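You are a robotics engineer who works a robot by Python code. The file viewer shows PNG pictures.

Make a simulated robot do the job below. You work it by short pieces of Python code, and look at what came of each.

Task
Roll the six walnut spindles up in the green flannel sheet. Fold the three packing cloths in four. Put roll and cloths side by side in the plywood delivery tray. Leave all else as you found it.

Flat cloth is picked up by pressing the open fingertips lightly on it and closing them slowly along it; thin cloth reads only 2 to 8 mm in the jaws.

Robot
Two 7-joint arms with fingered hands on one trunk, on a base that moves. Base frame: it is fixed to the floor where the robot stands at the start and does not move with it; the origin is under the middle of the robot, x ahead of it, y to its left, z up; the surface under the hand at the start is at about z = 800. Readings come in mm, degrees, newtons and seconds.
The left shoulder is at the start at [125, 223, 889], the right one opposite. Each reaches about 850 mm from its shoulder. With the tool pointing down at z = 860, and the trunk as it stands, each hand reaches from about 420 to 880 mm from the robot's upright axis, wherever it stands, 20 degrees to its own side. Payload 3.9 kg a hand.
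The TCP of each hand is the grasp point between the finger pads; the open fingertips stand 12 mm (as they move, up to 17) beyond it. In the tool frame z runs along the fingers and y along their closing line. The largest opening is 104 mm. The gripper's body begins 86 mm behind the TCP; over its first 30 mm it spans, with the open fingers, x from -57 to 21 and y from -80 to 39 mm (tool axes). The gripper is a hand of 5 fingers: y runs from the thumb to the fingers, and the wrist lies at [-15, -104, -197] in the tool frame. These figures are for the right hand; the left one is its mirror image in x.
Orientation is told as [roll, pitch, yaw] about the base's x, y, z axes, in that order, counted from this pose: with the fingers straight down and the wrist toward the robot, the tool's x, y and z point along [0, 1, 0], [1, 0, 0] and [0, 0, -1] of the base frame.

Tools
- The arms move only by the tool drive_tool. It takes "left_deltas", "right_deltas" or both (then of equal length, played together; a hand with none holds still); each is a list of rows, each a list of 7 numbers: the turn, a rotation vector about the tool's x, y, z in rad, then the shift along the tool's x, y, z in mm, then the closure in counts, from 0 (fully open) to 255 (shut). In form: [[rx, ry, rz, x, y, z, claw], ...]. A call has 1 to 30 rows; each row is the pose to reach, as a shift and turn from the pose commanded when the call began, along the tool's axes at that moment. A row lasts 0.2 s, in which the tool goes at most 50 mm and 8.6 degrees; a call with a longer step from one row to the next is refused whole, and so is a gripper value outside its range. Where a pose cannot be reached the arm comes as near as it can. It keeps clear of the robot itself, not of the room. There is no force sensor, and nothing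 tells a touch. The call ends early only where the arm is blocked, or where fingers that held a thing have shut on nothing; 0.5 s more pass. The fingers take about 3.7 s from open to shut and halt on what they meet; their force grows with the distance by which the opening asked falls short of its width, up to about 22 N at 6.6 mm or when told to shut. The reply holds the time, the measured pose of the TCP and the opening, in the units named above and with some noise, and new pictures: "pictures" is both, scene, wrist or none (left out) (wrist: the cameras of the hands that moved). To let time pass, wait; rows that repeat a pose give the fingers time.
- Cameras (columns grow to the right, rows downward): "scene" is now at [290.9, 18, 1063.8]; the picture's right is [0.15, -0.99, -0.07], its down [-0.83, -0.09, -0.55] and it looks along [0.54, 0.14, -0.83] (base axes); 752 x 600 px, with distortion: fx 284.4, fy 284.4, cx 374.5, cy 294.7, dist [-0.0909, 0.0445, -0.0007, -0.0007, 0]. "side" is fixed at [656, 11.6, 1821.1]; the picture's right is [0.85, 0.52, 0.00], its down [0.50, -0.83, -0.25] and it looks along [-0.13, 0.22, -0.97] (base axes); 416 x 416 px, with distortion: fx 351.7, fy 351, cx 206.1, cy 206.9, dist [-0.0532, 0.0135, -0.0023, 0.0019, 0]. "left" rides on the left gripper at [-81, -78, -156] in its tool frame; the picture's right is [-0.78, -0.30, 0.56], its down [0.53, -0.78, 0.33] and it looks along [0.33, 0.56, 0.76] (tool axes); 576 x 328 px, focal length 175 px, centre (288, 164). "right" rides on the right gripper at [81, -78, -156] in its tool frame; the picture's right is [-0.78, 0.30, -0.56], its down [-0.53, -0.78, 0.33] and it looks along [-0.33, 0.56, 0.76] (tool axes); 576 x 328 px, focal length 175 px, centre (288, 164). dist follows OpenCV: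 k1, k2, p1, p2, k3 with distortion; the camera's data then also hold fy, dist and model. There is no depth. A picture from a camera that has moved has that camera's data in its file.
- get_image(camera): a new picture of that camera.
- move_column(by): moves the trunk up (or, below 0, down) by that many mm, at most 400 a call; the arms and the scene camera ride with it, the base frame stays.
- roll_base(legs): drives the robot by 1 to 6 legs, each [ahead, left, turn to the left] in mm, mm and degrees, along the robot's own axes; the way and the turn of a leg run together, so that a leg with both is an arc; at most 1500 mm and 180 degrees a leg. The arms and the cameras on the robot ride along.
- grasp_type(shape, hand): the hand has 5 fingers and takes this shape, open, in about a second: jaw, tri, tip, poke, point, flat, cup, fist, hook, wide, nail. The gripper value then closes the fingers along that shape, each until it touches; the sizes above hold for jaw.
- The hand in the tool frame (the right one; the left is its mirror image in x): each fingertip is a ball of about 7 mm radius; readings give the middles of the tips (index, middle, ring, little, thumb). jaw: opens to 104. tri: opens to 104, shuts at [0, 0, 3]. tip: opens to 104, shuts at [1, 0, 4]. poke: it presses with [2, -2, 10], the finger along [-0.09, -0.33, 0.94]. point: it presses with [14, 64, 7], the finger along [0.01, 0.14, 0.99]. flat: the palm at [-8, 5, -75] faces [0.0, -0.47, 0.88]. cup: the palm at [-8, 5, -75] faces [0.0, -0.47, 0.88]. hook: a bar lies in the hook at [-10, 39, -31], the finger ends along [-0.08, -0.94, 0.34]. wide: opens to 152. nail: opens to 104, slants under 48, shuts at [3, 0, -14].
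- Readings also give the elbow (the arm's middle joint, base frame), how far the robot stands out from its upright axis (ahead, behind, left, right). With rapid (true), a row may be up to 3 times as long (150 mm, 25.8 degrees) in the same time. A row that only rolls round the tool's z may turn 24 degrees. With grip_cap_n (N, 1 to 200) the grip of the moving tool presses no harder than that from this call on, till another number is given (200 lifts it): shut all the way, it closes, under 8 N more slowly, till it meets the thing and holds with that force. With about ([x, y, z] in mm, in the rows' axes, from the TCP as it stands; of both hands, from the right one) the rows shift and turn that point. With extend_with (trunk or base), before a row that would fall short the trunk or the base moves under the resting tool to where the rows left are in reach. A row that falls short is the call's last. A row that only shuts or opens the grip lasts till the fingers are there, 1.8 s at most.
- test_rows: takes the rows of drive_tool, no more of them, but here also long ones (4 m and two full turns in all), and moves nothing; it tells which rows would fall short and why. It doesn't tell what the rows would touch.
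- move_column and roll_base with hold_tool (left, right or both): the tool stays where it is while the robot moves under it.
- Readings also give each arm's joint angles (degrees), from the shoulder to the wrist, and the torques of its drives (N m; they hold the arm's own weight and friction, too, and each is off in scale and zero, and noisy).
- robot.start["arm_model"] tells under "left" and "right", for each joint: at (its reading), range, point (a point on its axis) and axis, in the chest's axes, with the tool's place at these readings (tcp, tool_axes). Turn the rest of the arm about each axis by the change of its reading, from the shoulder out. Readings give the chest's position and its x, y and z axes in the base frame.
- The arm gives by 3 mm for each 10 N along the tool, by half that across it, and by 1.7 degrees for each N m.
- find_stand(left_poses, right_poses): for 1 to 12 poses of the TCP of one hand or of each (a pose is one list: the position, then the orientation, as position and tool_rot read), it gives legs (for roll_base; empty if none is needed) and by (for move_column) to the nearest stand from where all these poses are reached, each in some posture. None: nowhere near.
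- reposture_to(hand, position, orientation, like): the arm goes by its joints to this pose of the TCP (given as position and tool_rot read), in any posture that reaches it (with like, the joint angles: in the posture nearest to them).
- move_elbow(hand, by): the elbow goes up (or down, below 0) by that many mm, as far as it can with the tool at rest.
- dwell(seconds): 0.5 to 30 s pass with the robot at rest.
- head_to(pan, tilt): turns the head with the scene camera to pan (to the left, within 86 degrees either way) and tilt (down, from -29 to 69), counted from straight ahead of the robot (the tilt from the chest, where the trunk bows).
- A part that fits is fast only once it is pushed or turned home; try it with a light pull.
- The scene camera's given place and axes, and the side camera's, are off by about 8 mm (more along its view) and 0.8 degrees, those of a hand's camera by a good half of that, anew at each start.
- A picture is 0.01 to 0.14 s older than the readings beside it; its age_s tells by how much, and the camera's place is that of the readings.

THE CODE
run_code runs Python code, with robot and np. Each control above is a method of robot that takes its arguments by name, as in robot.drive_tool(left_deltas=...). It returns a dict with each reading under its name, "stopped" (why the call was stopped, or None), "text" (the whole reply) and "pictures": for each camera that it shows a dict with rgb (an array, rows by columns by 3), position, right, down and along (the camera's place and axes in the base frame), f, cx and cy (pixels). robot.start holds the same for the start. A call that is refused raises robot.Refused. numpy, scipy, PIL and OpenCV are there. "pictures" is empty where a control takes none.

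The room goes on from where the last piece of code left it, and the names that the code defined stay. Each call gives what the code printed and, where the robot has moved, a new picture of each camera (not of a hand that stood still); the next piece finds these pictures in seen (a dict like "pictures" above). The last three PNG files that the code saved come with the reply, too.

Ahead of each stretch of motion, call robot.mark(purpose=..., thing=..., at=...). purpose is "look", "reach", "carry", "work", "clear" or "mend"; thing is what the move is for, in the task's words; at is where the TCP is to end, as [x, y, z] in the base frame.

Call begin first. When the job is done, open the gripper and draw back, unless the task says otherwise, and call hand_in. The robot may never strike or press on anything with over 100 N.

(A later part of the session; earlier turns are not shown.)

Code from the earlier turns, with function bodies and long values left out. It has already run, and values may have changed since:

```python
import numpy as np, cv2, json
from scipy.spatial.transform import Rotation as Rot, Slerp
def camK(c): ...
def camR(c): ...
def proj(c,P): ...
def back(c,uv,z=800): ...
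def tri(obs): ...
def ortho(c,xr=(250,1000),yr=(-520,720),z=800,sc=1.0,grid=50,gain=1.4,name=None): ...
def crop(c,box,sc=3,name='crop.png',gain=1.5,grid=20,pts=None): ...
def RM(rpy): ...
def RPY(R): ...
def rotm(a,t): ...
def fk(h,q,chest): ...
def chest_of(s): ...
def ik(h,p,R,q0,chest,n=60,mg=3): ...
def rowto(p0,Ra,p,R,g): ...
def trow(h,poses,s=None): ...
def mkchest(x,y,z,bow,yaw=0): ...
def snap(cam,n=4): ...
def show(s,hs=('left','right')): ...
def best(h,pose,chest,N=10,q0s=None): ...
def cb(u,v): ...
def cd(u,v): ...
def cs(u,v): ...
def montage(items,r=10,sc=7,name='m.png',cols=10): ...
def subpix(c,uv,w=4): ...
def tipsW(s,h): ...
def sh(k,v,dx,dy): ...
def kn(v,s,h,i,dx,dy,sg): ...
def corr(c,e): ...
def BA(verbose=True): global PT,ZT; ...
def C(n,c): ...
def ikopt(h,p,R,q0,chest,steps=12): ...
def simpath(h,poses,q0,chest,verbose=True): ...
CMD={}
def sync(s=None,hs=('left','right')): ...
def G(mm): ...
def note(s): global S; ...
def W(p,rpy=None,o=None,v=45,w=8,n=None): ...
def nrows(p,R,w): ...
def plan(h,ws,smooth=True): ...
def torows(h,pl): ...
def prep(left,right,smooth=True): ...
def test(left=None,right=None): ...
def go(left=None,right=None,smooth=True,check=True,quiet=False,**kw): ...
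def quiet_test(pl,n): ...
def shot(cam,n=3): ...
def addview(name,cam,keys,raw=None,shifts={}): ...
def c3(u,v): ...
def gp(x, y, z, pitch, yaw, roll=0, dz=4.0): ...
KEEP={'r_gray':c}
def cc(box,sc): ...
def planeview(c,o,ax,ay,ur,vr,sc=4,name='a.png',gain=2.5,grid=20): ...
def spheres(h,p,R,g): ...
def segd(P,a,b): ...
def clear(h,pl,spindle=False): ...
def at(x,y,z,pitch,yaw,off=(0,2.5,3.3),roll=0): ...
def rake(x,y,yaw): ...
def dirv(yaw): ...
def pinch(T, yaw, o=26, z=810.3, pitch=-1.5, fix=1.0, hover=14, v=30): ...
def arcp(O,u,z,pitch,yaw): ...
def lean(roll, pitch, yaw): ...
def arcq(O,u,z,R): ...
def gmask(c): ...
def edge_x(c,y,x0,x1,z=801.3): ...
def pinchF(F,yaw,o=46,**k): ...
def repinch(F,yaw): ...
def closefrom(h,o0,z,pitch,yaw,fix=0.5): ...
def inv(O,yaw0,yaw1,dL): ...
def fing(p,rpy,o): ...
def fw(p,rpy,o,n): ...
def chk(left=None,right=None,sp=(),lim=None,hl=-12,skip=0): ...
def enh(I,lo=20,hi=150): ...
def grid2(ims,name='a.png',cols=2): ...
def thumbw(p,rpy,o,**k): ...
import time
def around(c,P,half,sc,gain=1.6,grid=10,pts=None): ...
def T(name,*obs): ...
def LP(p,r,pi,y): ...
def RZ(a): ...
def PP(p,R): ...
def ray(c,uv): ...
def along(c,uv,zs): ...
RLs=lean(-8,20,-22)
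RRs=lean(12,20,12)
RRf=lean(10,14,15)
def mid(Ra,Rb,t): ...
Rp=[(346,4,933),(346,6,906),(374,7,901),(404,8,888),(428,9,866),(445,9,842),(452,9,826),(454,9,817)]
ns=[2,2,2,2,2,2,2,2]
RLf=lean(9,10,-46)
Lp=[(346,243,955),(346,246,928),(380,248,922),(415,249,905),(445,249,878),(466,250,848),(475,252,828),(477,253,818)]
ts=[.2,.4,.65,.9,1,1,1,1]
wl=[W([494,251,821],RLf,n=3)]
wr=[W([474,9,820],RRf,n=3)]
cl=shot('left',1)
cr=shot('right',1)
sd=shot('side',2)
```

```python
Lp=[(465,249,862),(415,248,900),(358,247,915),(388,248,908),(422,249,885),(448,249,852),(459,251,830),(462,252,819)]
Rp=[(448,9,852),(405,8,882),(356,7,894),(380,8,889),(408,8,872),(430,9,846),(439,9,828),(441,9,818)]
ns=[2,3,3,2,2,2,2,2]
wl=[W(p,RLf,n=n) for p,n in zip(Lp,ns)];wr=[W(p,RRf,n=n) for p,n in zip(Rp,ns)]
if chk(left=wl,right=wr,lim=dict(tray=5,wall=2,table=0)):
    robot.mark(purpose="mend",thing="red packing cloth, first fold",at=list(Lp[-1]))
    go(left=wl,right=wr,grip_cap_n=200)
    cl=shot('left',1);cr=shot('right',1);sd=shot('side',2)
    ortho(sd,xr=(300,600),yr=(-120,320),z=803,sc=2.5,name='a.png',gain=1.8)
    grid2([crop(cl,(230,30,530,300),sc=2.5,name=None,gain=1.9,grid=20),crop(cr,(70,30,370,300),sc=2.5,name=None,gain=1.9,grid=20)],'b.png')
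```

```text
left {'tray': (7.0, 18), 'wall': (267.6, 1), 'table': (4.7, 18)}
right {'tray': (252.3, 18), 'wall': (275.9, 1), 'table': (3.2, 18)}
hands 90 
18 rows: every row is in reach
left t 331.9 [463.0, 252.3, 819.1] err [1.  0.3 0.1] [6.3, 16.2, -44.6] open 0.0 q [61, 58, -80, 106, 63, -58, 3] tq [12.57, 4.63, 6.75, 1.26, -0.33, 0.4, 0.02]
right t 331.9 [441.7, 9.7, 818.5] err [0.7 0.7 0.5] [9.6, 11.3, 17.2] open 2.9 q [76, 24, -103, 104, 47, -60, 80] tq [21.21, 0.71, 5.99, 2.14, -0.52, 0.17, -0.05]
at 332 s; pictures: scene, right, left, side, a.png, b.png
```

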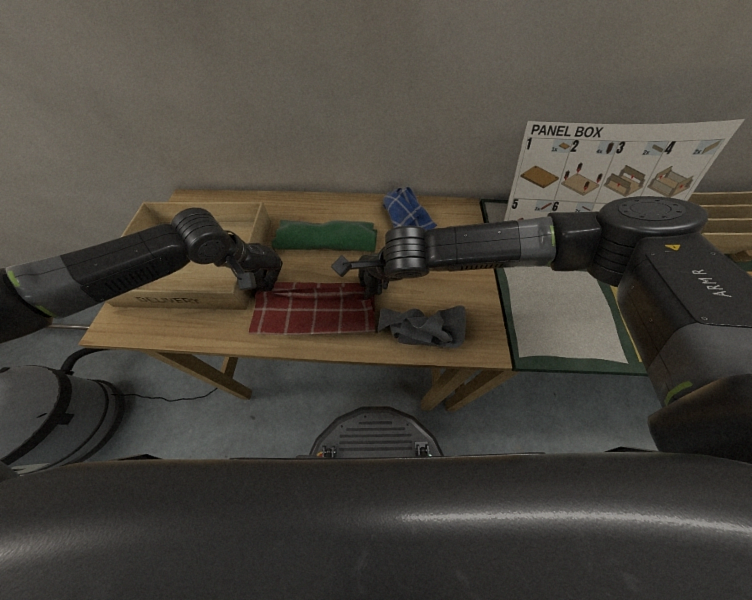

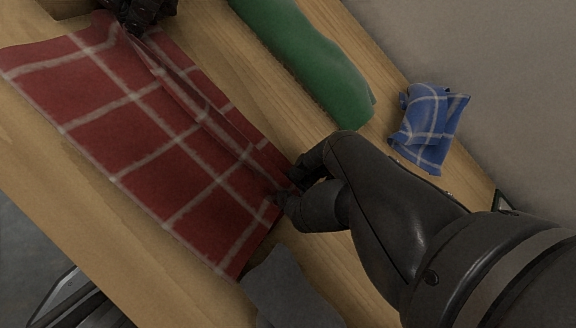

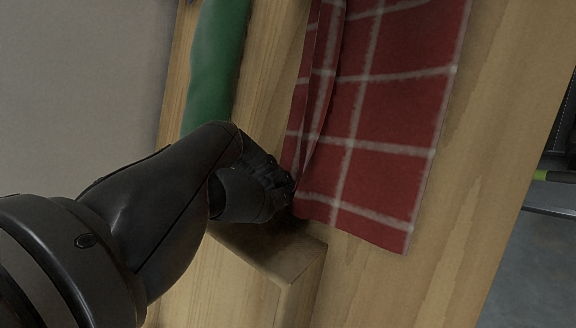

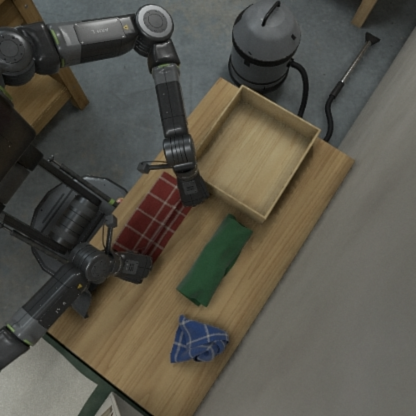

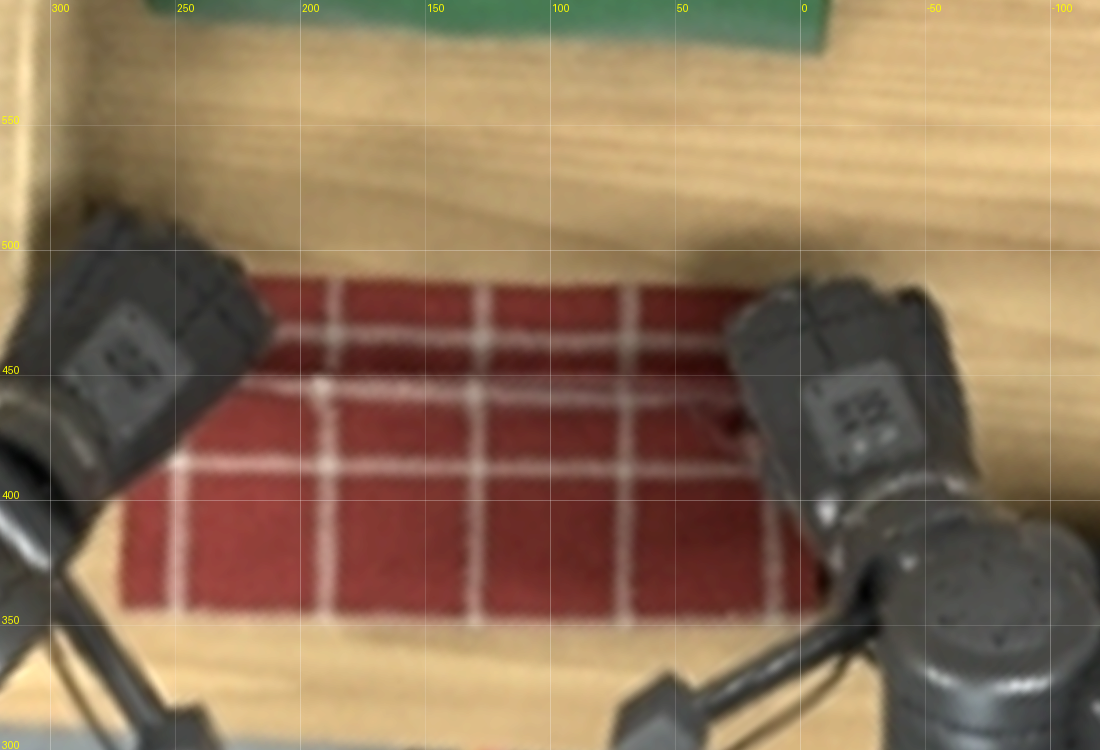

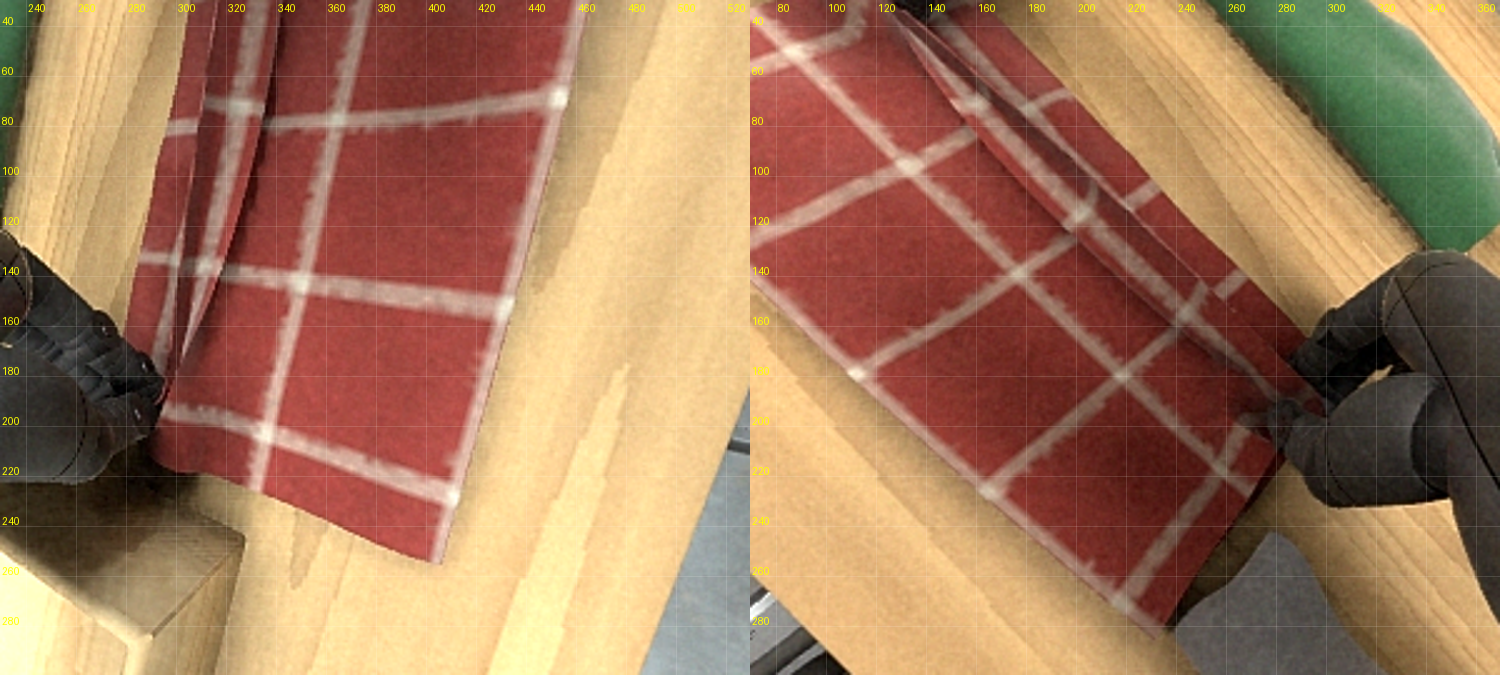

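```python
wl=[W([469,251,820],RLf,o=0,n=2),W([471,247,820],RLf,o=14,n=2),W([490,243,817],RLf,o=16,n=3),W([512,240,819],RLf,o=16,n=2),W([525,232,860],RLf,o=20,n=2),W([520,215,915],lean(0,0,-30),o=30,n=3)]
wr=[W([448,9,819],RRf,o=0,n=2),W([452,9,820],RRf,o=18,n=2),W([478,9,820],RRf,o=20,n=3),W([506,9,821],RRf,o=20,n=2),W([520,5,860],RRf,o=24,n=2),W([510,-10,915],lean(5,5,30),o=40,n=3)]
if chk(left=wl,right=wr,lim=dict(tray=4,wall=2,table=0)):
    robot.mark(purpose="clear",thing="red packing cloth",at=[520,215,915])
    go(left=wl,right=wr,grip_cap_n=200)
    cl=shot('left',2);cr=shot('right',2);sd=shot('side',2);c=shot('scene',2)
    ortho(sd,xr=(300,600),yr=(-120,320),z=803,sc=2.5,name='a.png',gain=1.8)
    grid2([crop(cl,(276,60,576,328),sc=2.5,name=None,gain=1.9,grid=20),crop(cr,(0,60,300,328),sc=2.5,name=None,gain=1.9,grid=20)],'b.png')
    crop(c,(220,240,420,350),sc=6,name='c.png',gain=2,grid=0)
```

```text
left {'tray': (7.2, 1), 'wall': (229.8, 11), 'table': (0.5, 7)}
right {'tray': (249.8, 9), 'wall': (225.1, 11), 'table': (3.2, 4)}
hands 80 
14 rows: every row is in reach
left t 335.2 [521.4, 215.5, 914.8] err [ 1.4  0.5 -0.2] [-0.2, -0.2, -29.9] open 30.6 q [65, 59, -72, 108, 63, -54, 21] tq [12.99, 3.24, 7.5, 1.0, -0.33, 0.87, 0.08]
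right t 335.2 [510.8, -8.9, 915.3] err [0.8 1.1 0.3] [3.9, 2.6, 30.4] open 38.7 q [87, 28, -99, 102, 58, -55, 57] tq [23.03, -0.61, 6.69, -0.09, -0.49, 0.71, -0.19]
at 335 s; pictures: scene, right, left, side, a.png, b.png, c.png
```

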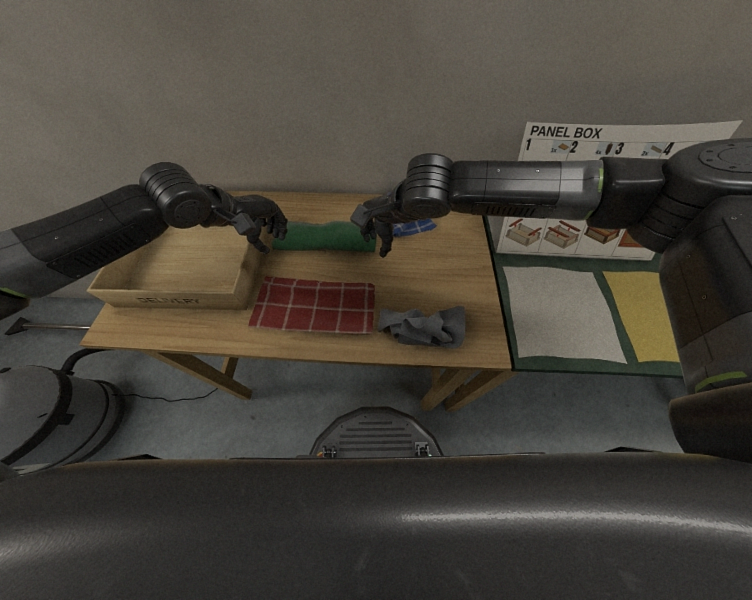

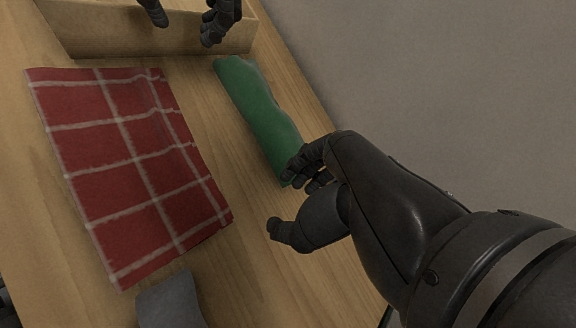

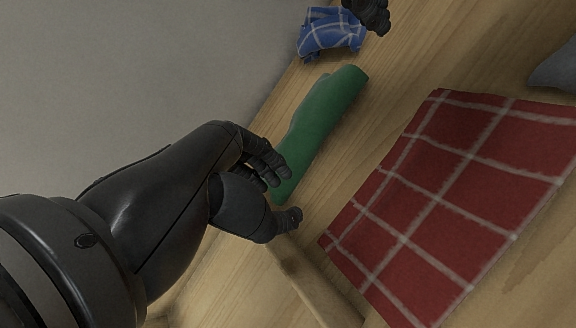

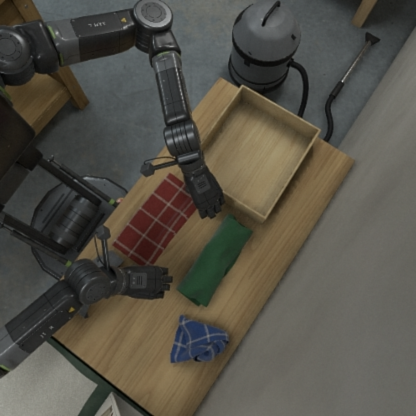

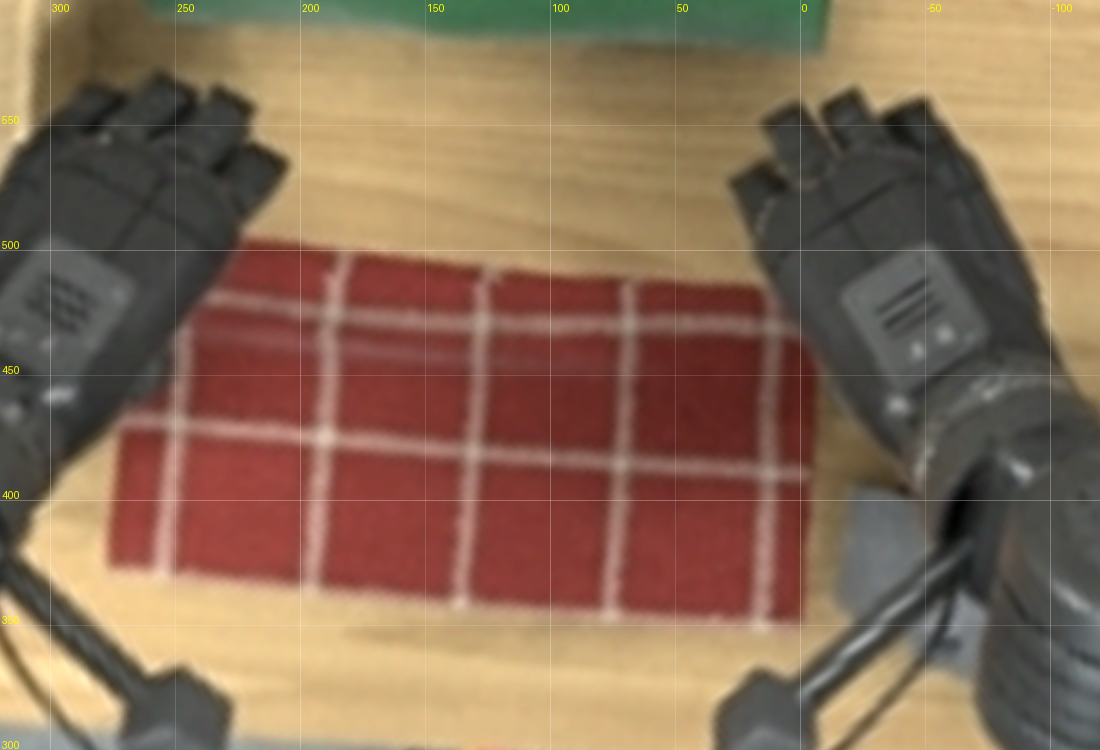

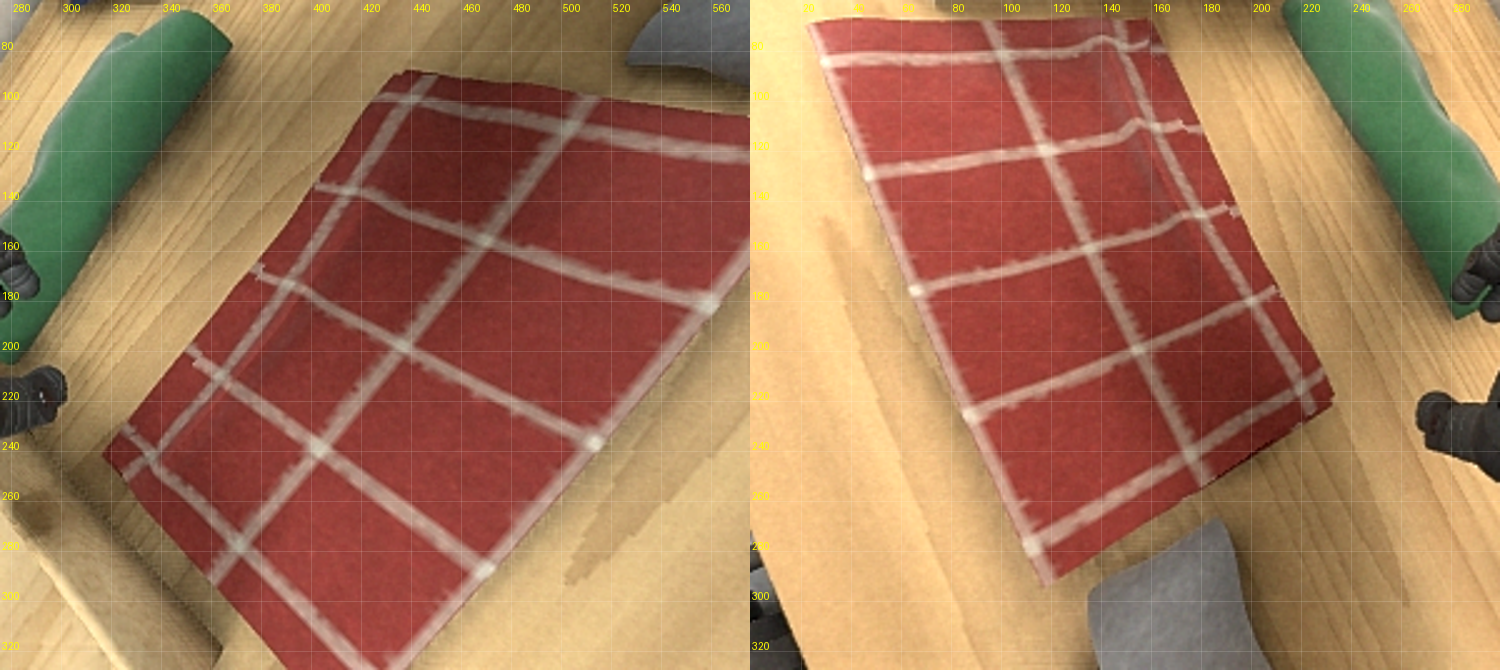

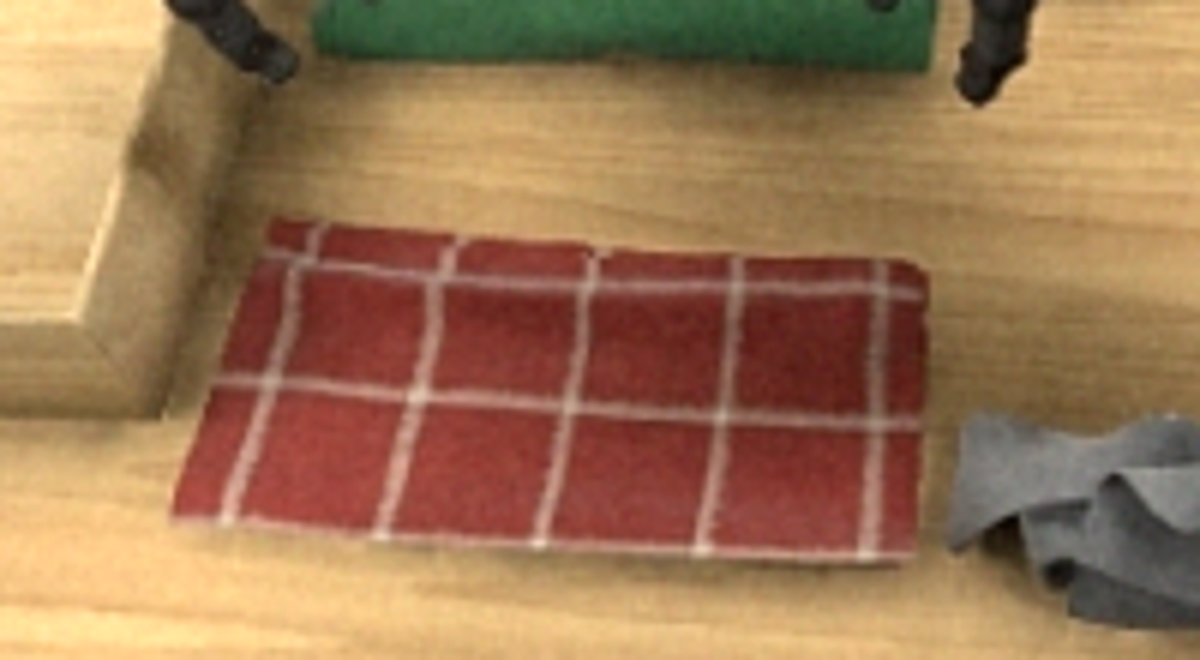

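```python
nl=T('near-left',(cr,(22.5,70)),(c,(248.7,326.3)))
nr=T('near-right',(cr,(118.5,295)),(c,(372.5,332.7)))
fl_=T('far-left',(cl,(316.5,242)),(c,(265.3,276.3)),(cr,(158,66.5)))
fr_=T('far-right',(cl,(437,88)),(cr,(233,220)),(c,(374,284.5)))
xm=T('mid crossing',(cl,(437.5,199)),(cr,(135.5,159)),(c,(315,308)))
xn=T('near crossing',(cl,(513.5,237)),(cr,(66,176)),(c,(310,330.5)))
Cc=(nl+nr+fl_+fr_)/4;d=(nl-nr+fl_-fr_);print(Cc,np.degrees(np.arctan2(d[1],d[0])),np.linalg.norm(nl-nr),np.linalg.norm(fl_-fr_))
KEEP['r_gray3']=cr;KEEP['l_gray3']=cl;KEEP['scene335']=c;KEEP['side335']=sd
```

```text
near-left [373.  275.5 802.9] [0.1, 0.1]
near-right [350.9  -1.3 814.9] [0.9, 0.9]
far-left [506.4 262.3 806. ] [1.1, 1.3, 0.4]
far-right [480.9  -6.2 802.7] [0.1, 0.7, 0.8]
mid crossing [418.9 131.2 801.4] [1.0, 0.7, 1.3]
near crossing [360.1 135.5 807.6] [0.8, 0.5, 1.1]
[427.80776368 132.57497082 806.60230586] 85.02140133822579 277.94459494050074 269.67895829800045
at 335 s; pictures: none, as the robot has not moved
```

```python
yaw=-95;d=dirv(yaw);Tt=np.array([426,132.6])-d[:2]*34.5
dn,cls=pinch(Tt,yaw,o=54,z=811.7,pitch=-0.6,fix=0.5,hover=16,v=18)
wl=[W([455,160,885],[0,-0.6,-72],o=48,v=20)]+dn
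wr=[W([450,-130,905],[0,0,35],o=40,v=20)]
if chk(left=wl,right=wr):
    robot.mark(purpose="reach",thing="red packing cloth, middle line",at=dn[-1]['p'].tolist())
    go(left=wl,right=wr,grip_cap_n=200)
    robot.mark(purpose="work",thing="red packing cloth, second fold",at=[438,268,935])
    go(left=cls,smooth=False,grip_cap_n=200)
    p=CMD['left'][0].copy()
    go(left=[W(p+[0,2,12],v=6),W(p+[1,10,40],v=12)],grip_cap_n=200)
    cl=shot('left',1);cr=shot('right',1);c=shot('scene',1)
    grid2([crop(cl,(200,60,500,328),sc=2.5,name=None,gain=1.9,grid=20),crop(cr,(50,0,350,268),sc=2.5,name=None,gain=1.9,grid=20)],'b.png')
    crop(c,(220,240,420,350),sc=6,name='c.png',gain=2,grid=0)
```

```text
left {'tray': (65.1, 1), 'wall': (242.2, 1), 'table': (0.4, 13)}
right {'tray': (278.0, 1), 'wall': (233.7, 1), 'table': (93.3, 7)}
hands 129 
13 rows: every row is in reach
left t 338.5 [427.1, 132.2, 812.8] err [ 1.1 -0.4  1.1] [-0.1, -0.6, -95.0] open 54.2 q [57, 49, -77, 98, 98, -56, -58] tq [12.84, 2.89, 5.57, 1.6, 0.26, 0.38, 0.05]
right t 338.5 [450.4, -129.7, 905.7] err [0.4 0.3 0.7] [-0.1, 0.3, 35.1] open 38.9 q [88, 52, -105, 123, 50, -50, 51] tq [18.65, -0.19, 6.06, 0.99, -0.45, 0.63, -0.12]
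left t 342.7 [427.0, 132.1, 813.5] err [ 1.  -0.5  1.8] [-0.1, -0.8, -95.0] open 6.7 q [57, 49, -77, 98, 98, -56, -58] tq [12.67, 3.63, 5.49, 1.41, 0.22, 0.27, 0.02]
left t 345.2 [427.8, 143.5, 851.7] err [0.8 0.9 0. ] [-0.1, -0.7, -95.0] open 4.1 q [61, 52, -76, 101, 101, -59, -57] tq [13.12, 3.49, 7.05, 1.38, 0.61, 0.46, 0.01]
at 345 s; pictures: scene, right, left, side, b.png, c.png
```

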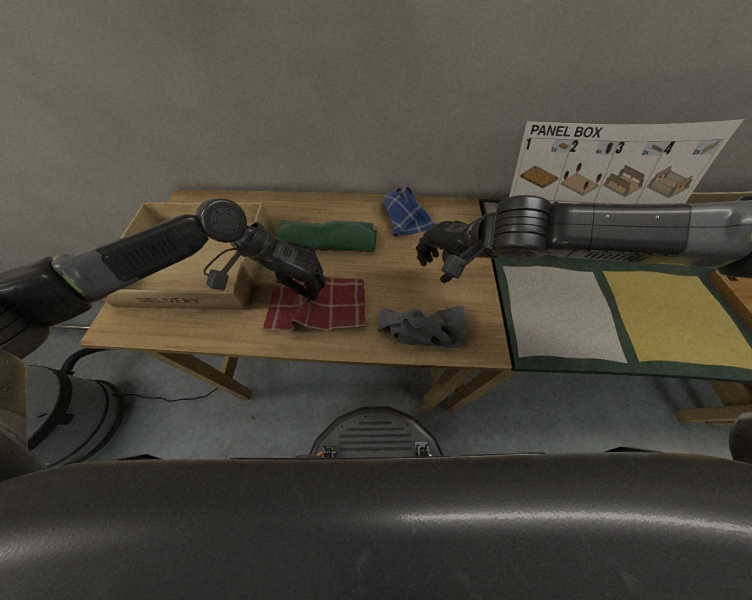

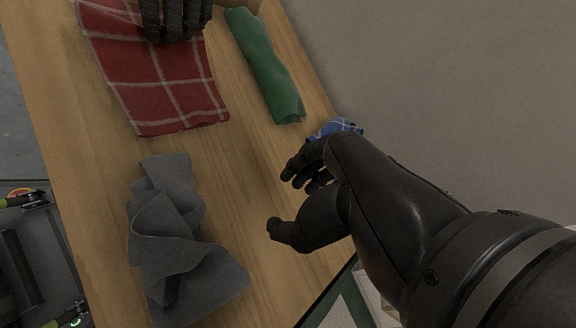

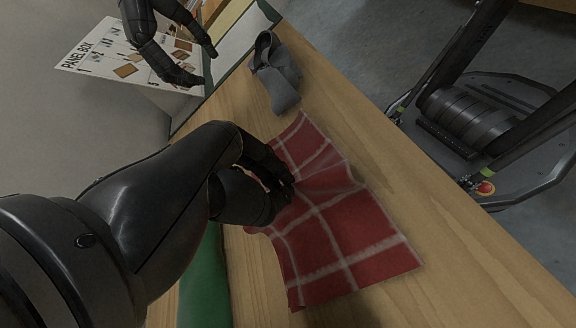

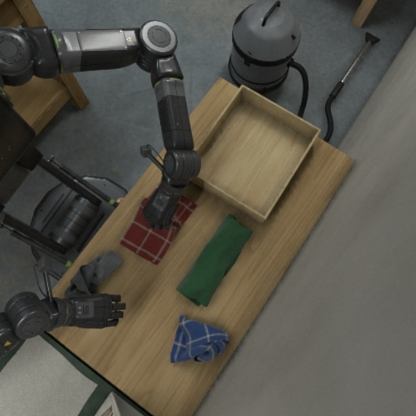

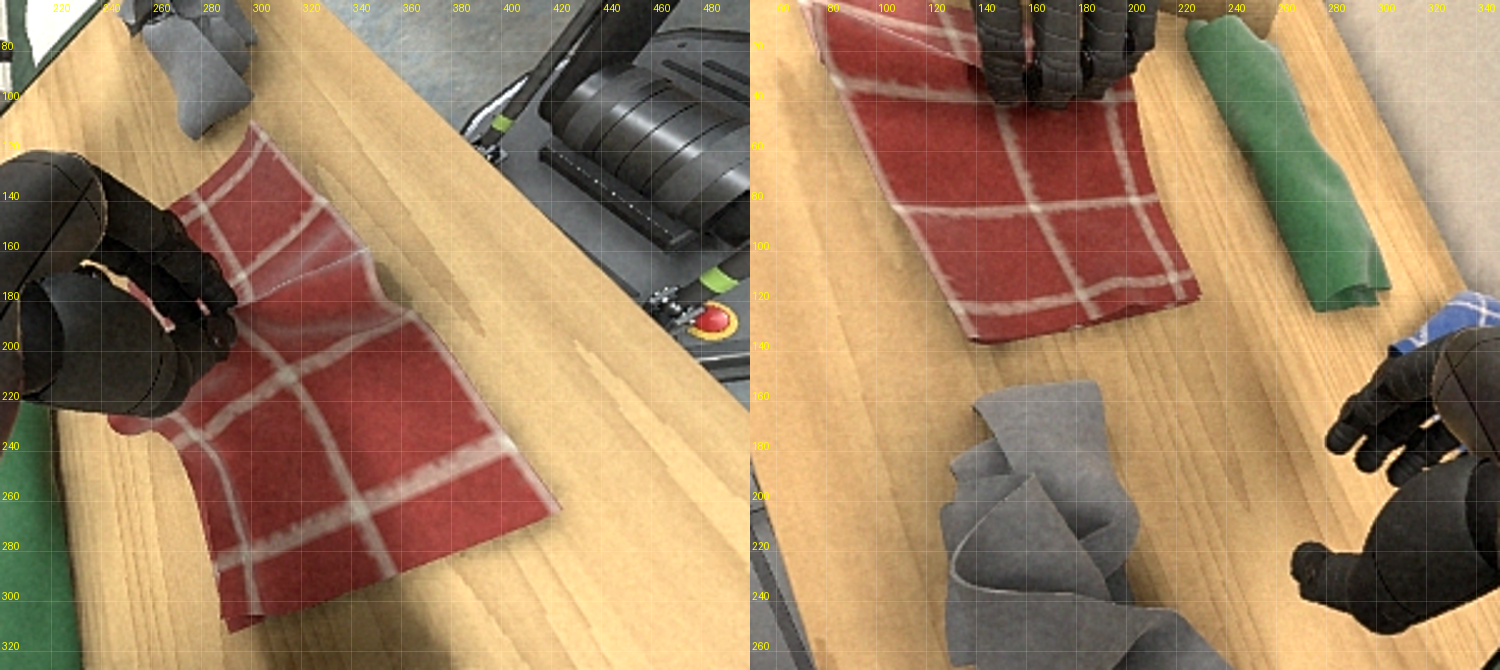

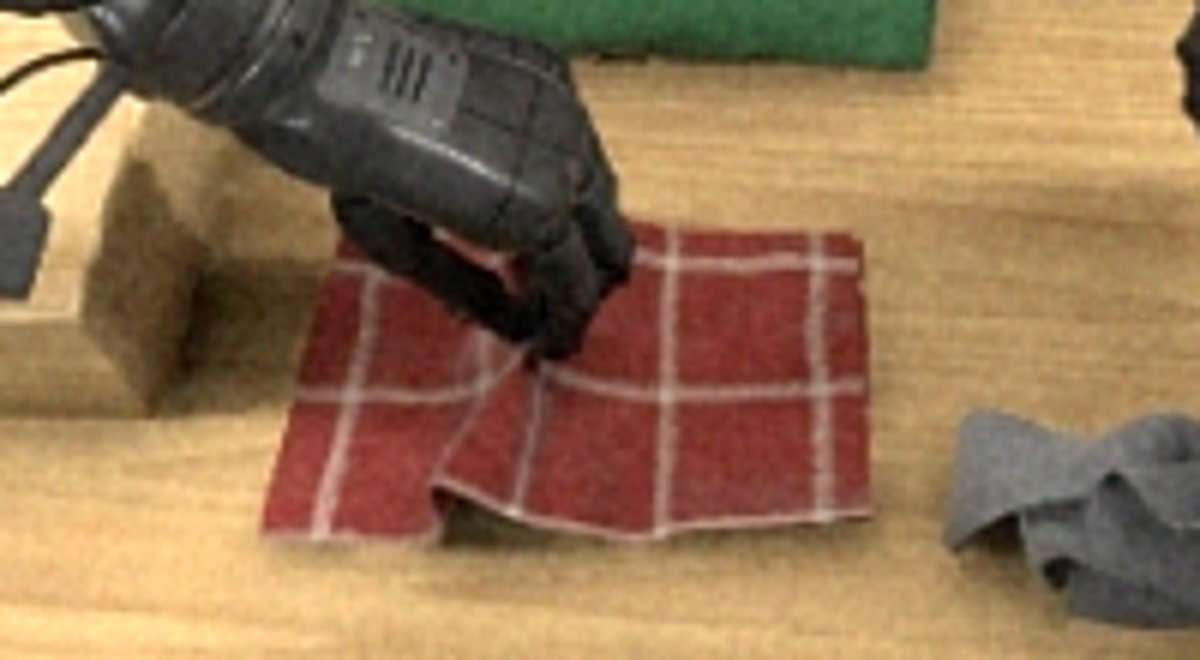

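```python
rp=[0,-0.6,-95]
wl=[W([430,175,900],rp,v=16),W([434,235,935],rp,v=16),W([436,258,942],rp,v=8)]
if chk(left=wl):
    go(left=wl,grip_cap_n=200)
    time.sleep(1.5)
    cl=shot('left',1);cr=shot('right',1);c=shot('scene',1)
    crop(cl,(180,100,430,328),sc=4,name='a.png',gain=2.2,grid=20)
    crop(c,(220,240,320,340),sc=8,name='c.png',gain=2.5,grid=10)
```

```text
left {'tray': (61.6, 13), 'wall': (318.7, 13), 'table': (46.1, 1)}
hands 197 
13 rows: every row is in reach
left t 348.3 [436.7, 259.4, 941.3] err [ 0.7  1.4 -0.7] [-0.1, -0.8, -95.0] open 3.2 q [67, 65, -69, 99, 115, -74, -68] tq [12.08, 3.45, 6.97, 0.24, 0.64, 0.28, 0.0]
at 348 s; pictures: scene, left, side, a.png, c.png
```

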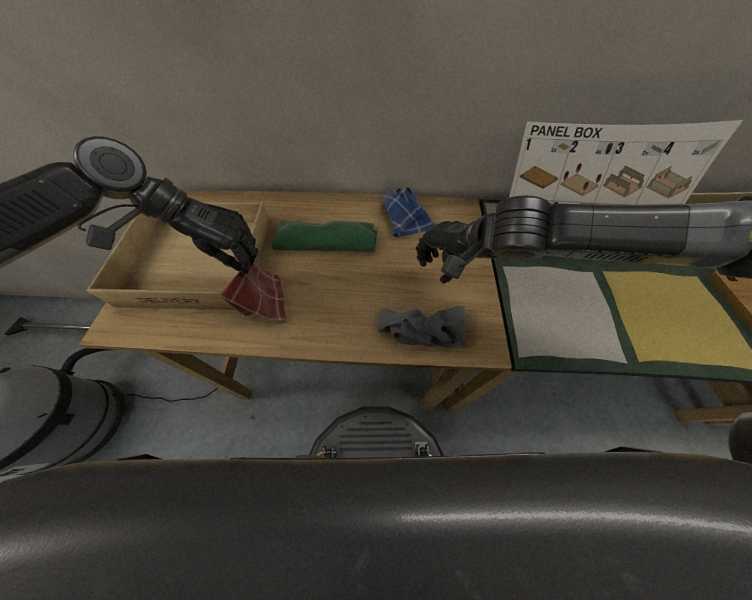

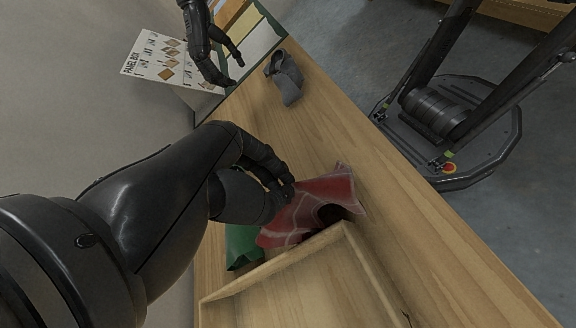

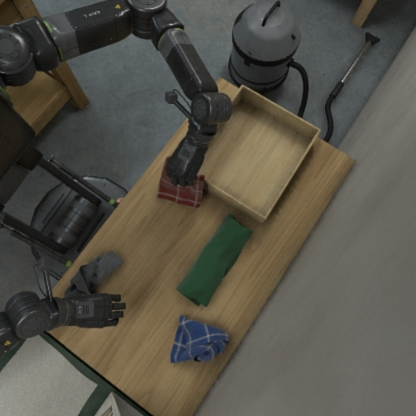

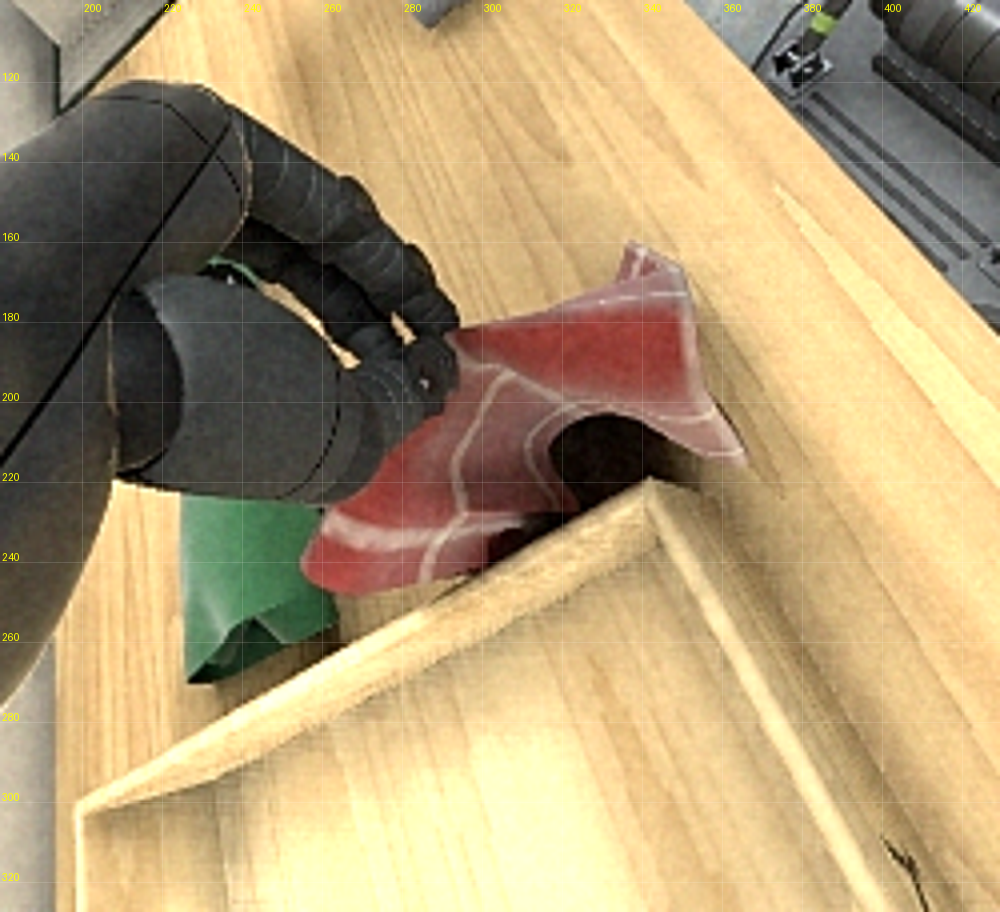

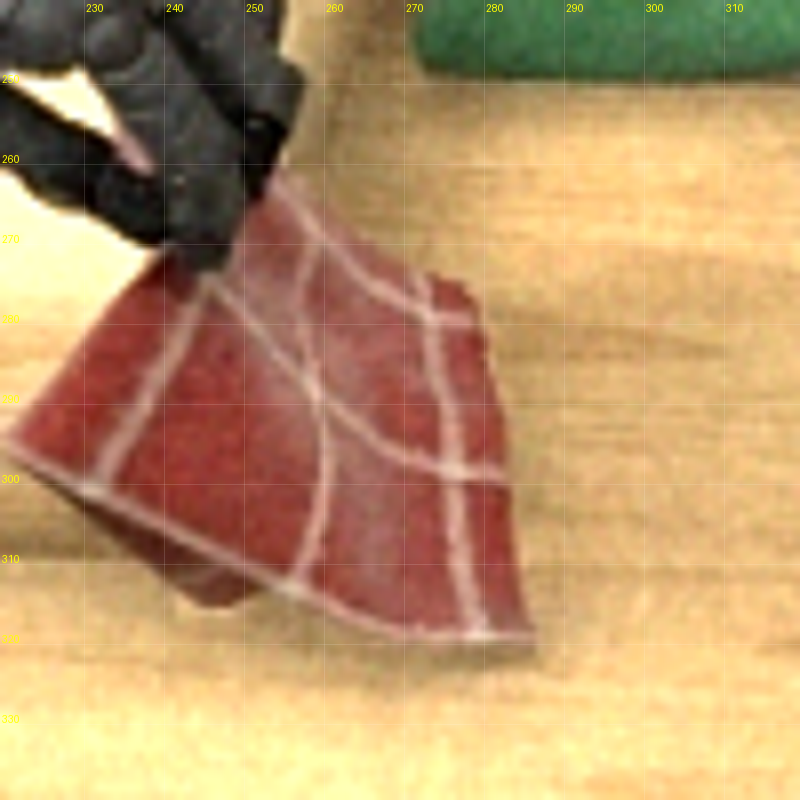

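```python
cl=shot('left',3);cr=shot('right',3);c=shot('scene',3);sd=shot('side',3)
Pq=[430,240,880]
grid2([crop(cl,(245,150,375,260),sc=5.8,name=None,gain=2.4,grid=10),crop(c,(210,240,300,330),sc=8.3,name=None,gain=2.5,grid=10),around(sd,Pq,37,10,gain=2.2),crop(cr,(0,0,250,100),sc=3,name=None,gain=2.2)],'a.png')
K=T('kink',(c,(220.5,294)),(cl,(366,216)))
T('mid stripe at near edge',(c,(231,300.5)),(cl,(357,204)))
T('R1 stripe at near edge',(c,(256,313)),(cl,(351,173)))
T('R corner',(c,(286,319)),(cl,(338,161)))
T('L corner',(c,(246,315)),(cl,(324,227)))
```

```text
kink [393.3 304.2 899.9] [6.8, 6.8]
mid stripe at near edge [392.5 287.7 881.4] [2.6, 2.6]
R1 stripe at near edge [378.2 242.  853.9] [2.0, 2.0]
R corner [385.4 191.2 809.3] [2.0, 2.0]
L corner [429.7 282.6 811.8] [30.2, 30.2]
at 348 s; pictures: a.png
```

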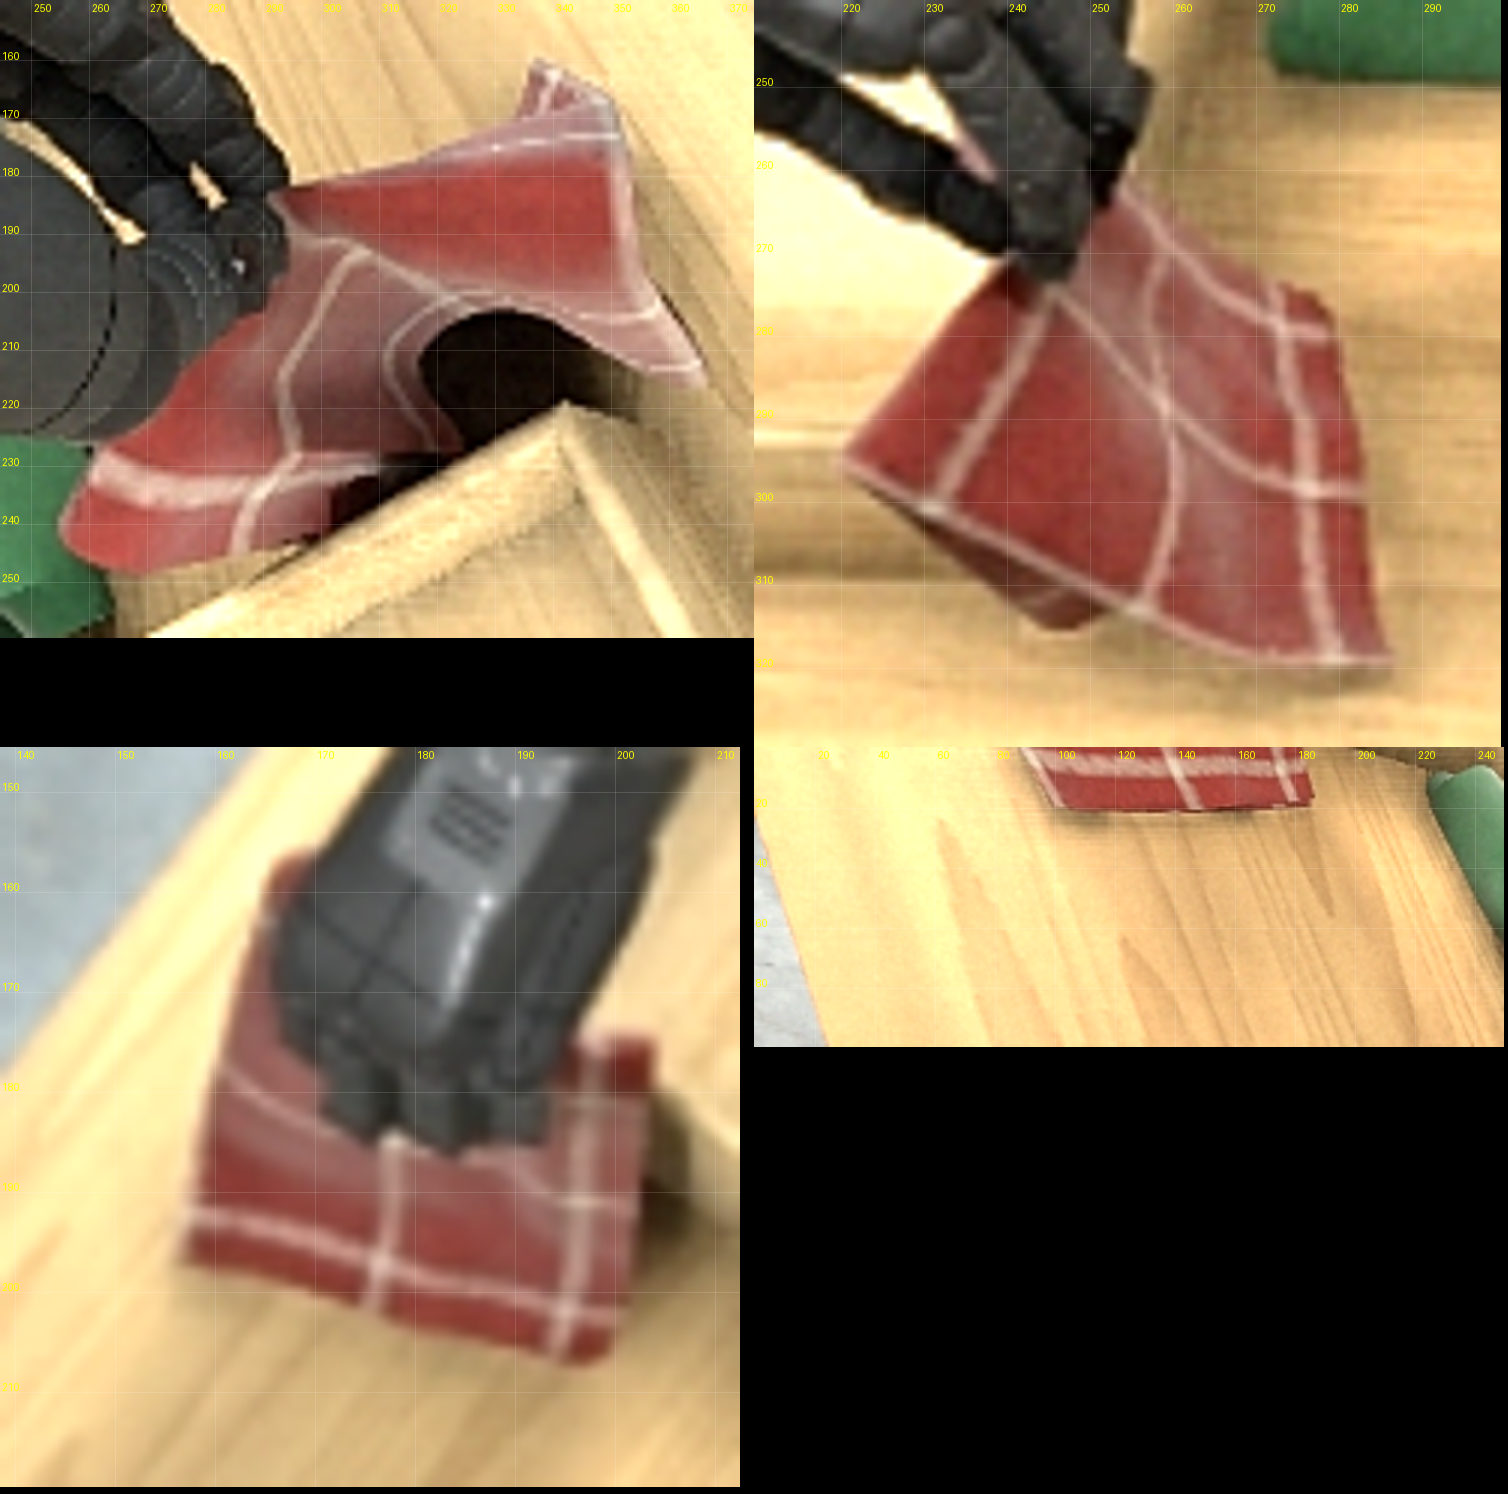

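```python
wl=[W([436,248,972],rp,v=8)]
go(left=wl,grip_cap_n=200)
time.sleep(2)
cl=shot('left',2);c=shot('scene',2);sd=shot('side',2)
Pq=[430,240,900]
grid2([crop(cl,(245,150,375,260),sc=5.8,name=None,gain=2.4,grid=10),crop(c,(205,235,295,325),sc=8.3,name=None,gain=2.5,grid=10),around(sd,Pq,37,10,gain=2.2)],'a.png')
```

```text
left t 349.6 [436.1, 249.0, 971.4] err [ 0.1  1.  -0.6] [-0.2, -0.7, -95.0] open 3.2 q [70, 65, -67, 100, 115, -77, -64] tq [13.14, 2.94, 7.33, 0.35, 0.73, 0.34, 0.09]
at 351 s; pictures: scene, left, side, a.png
```

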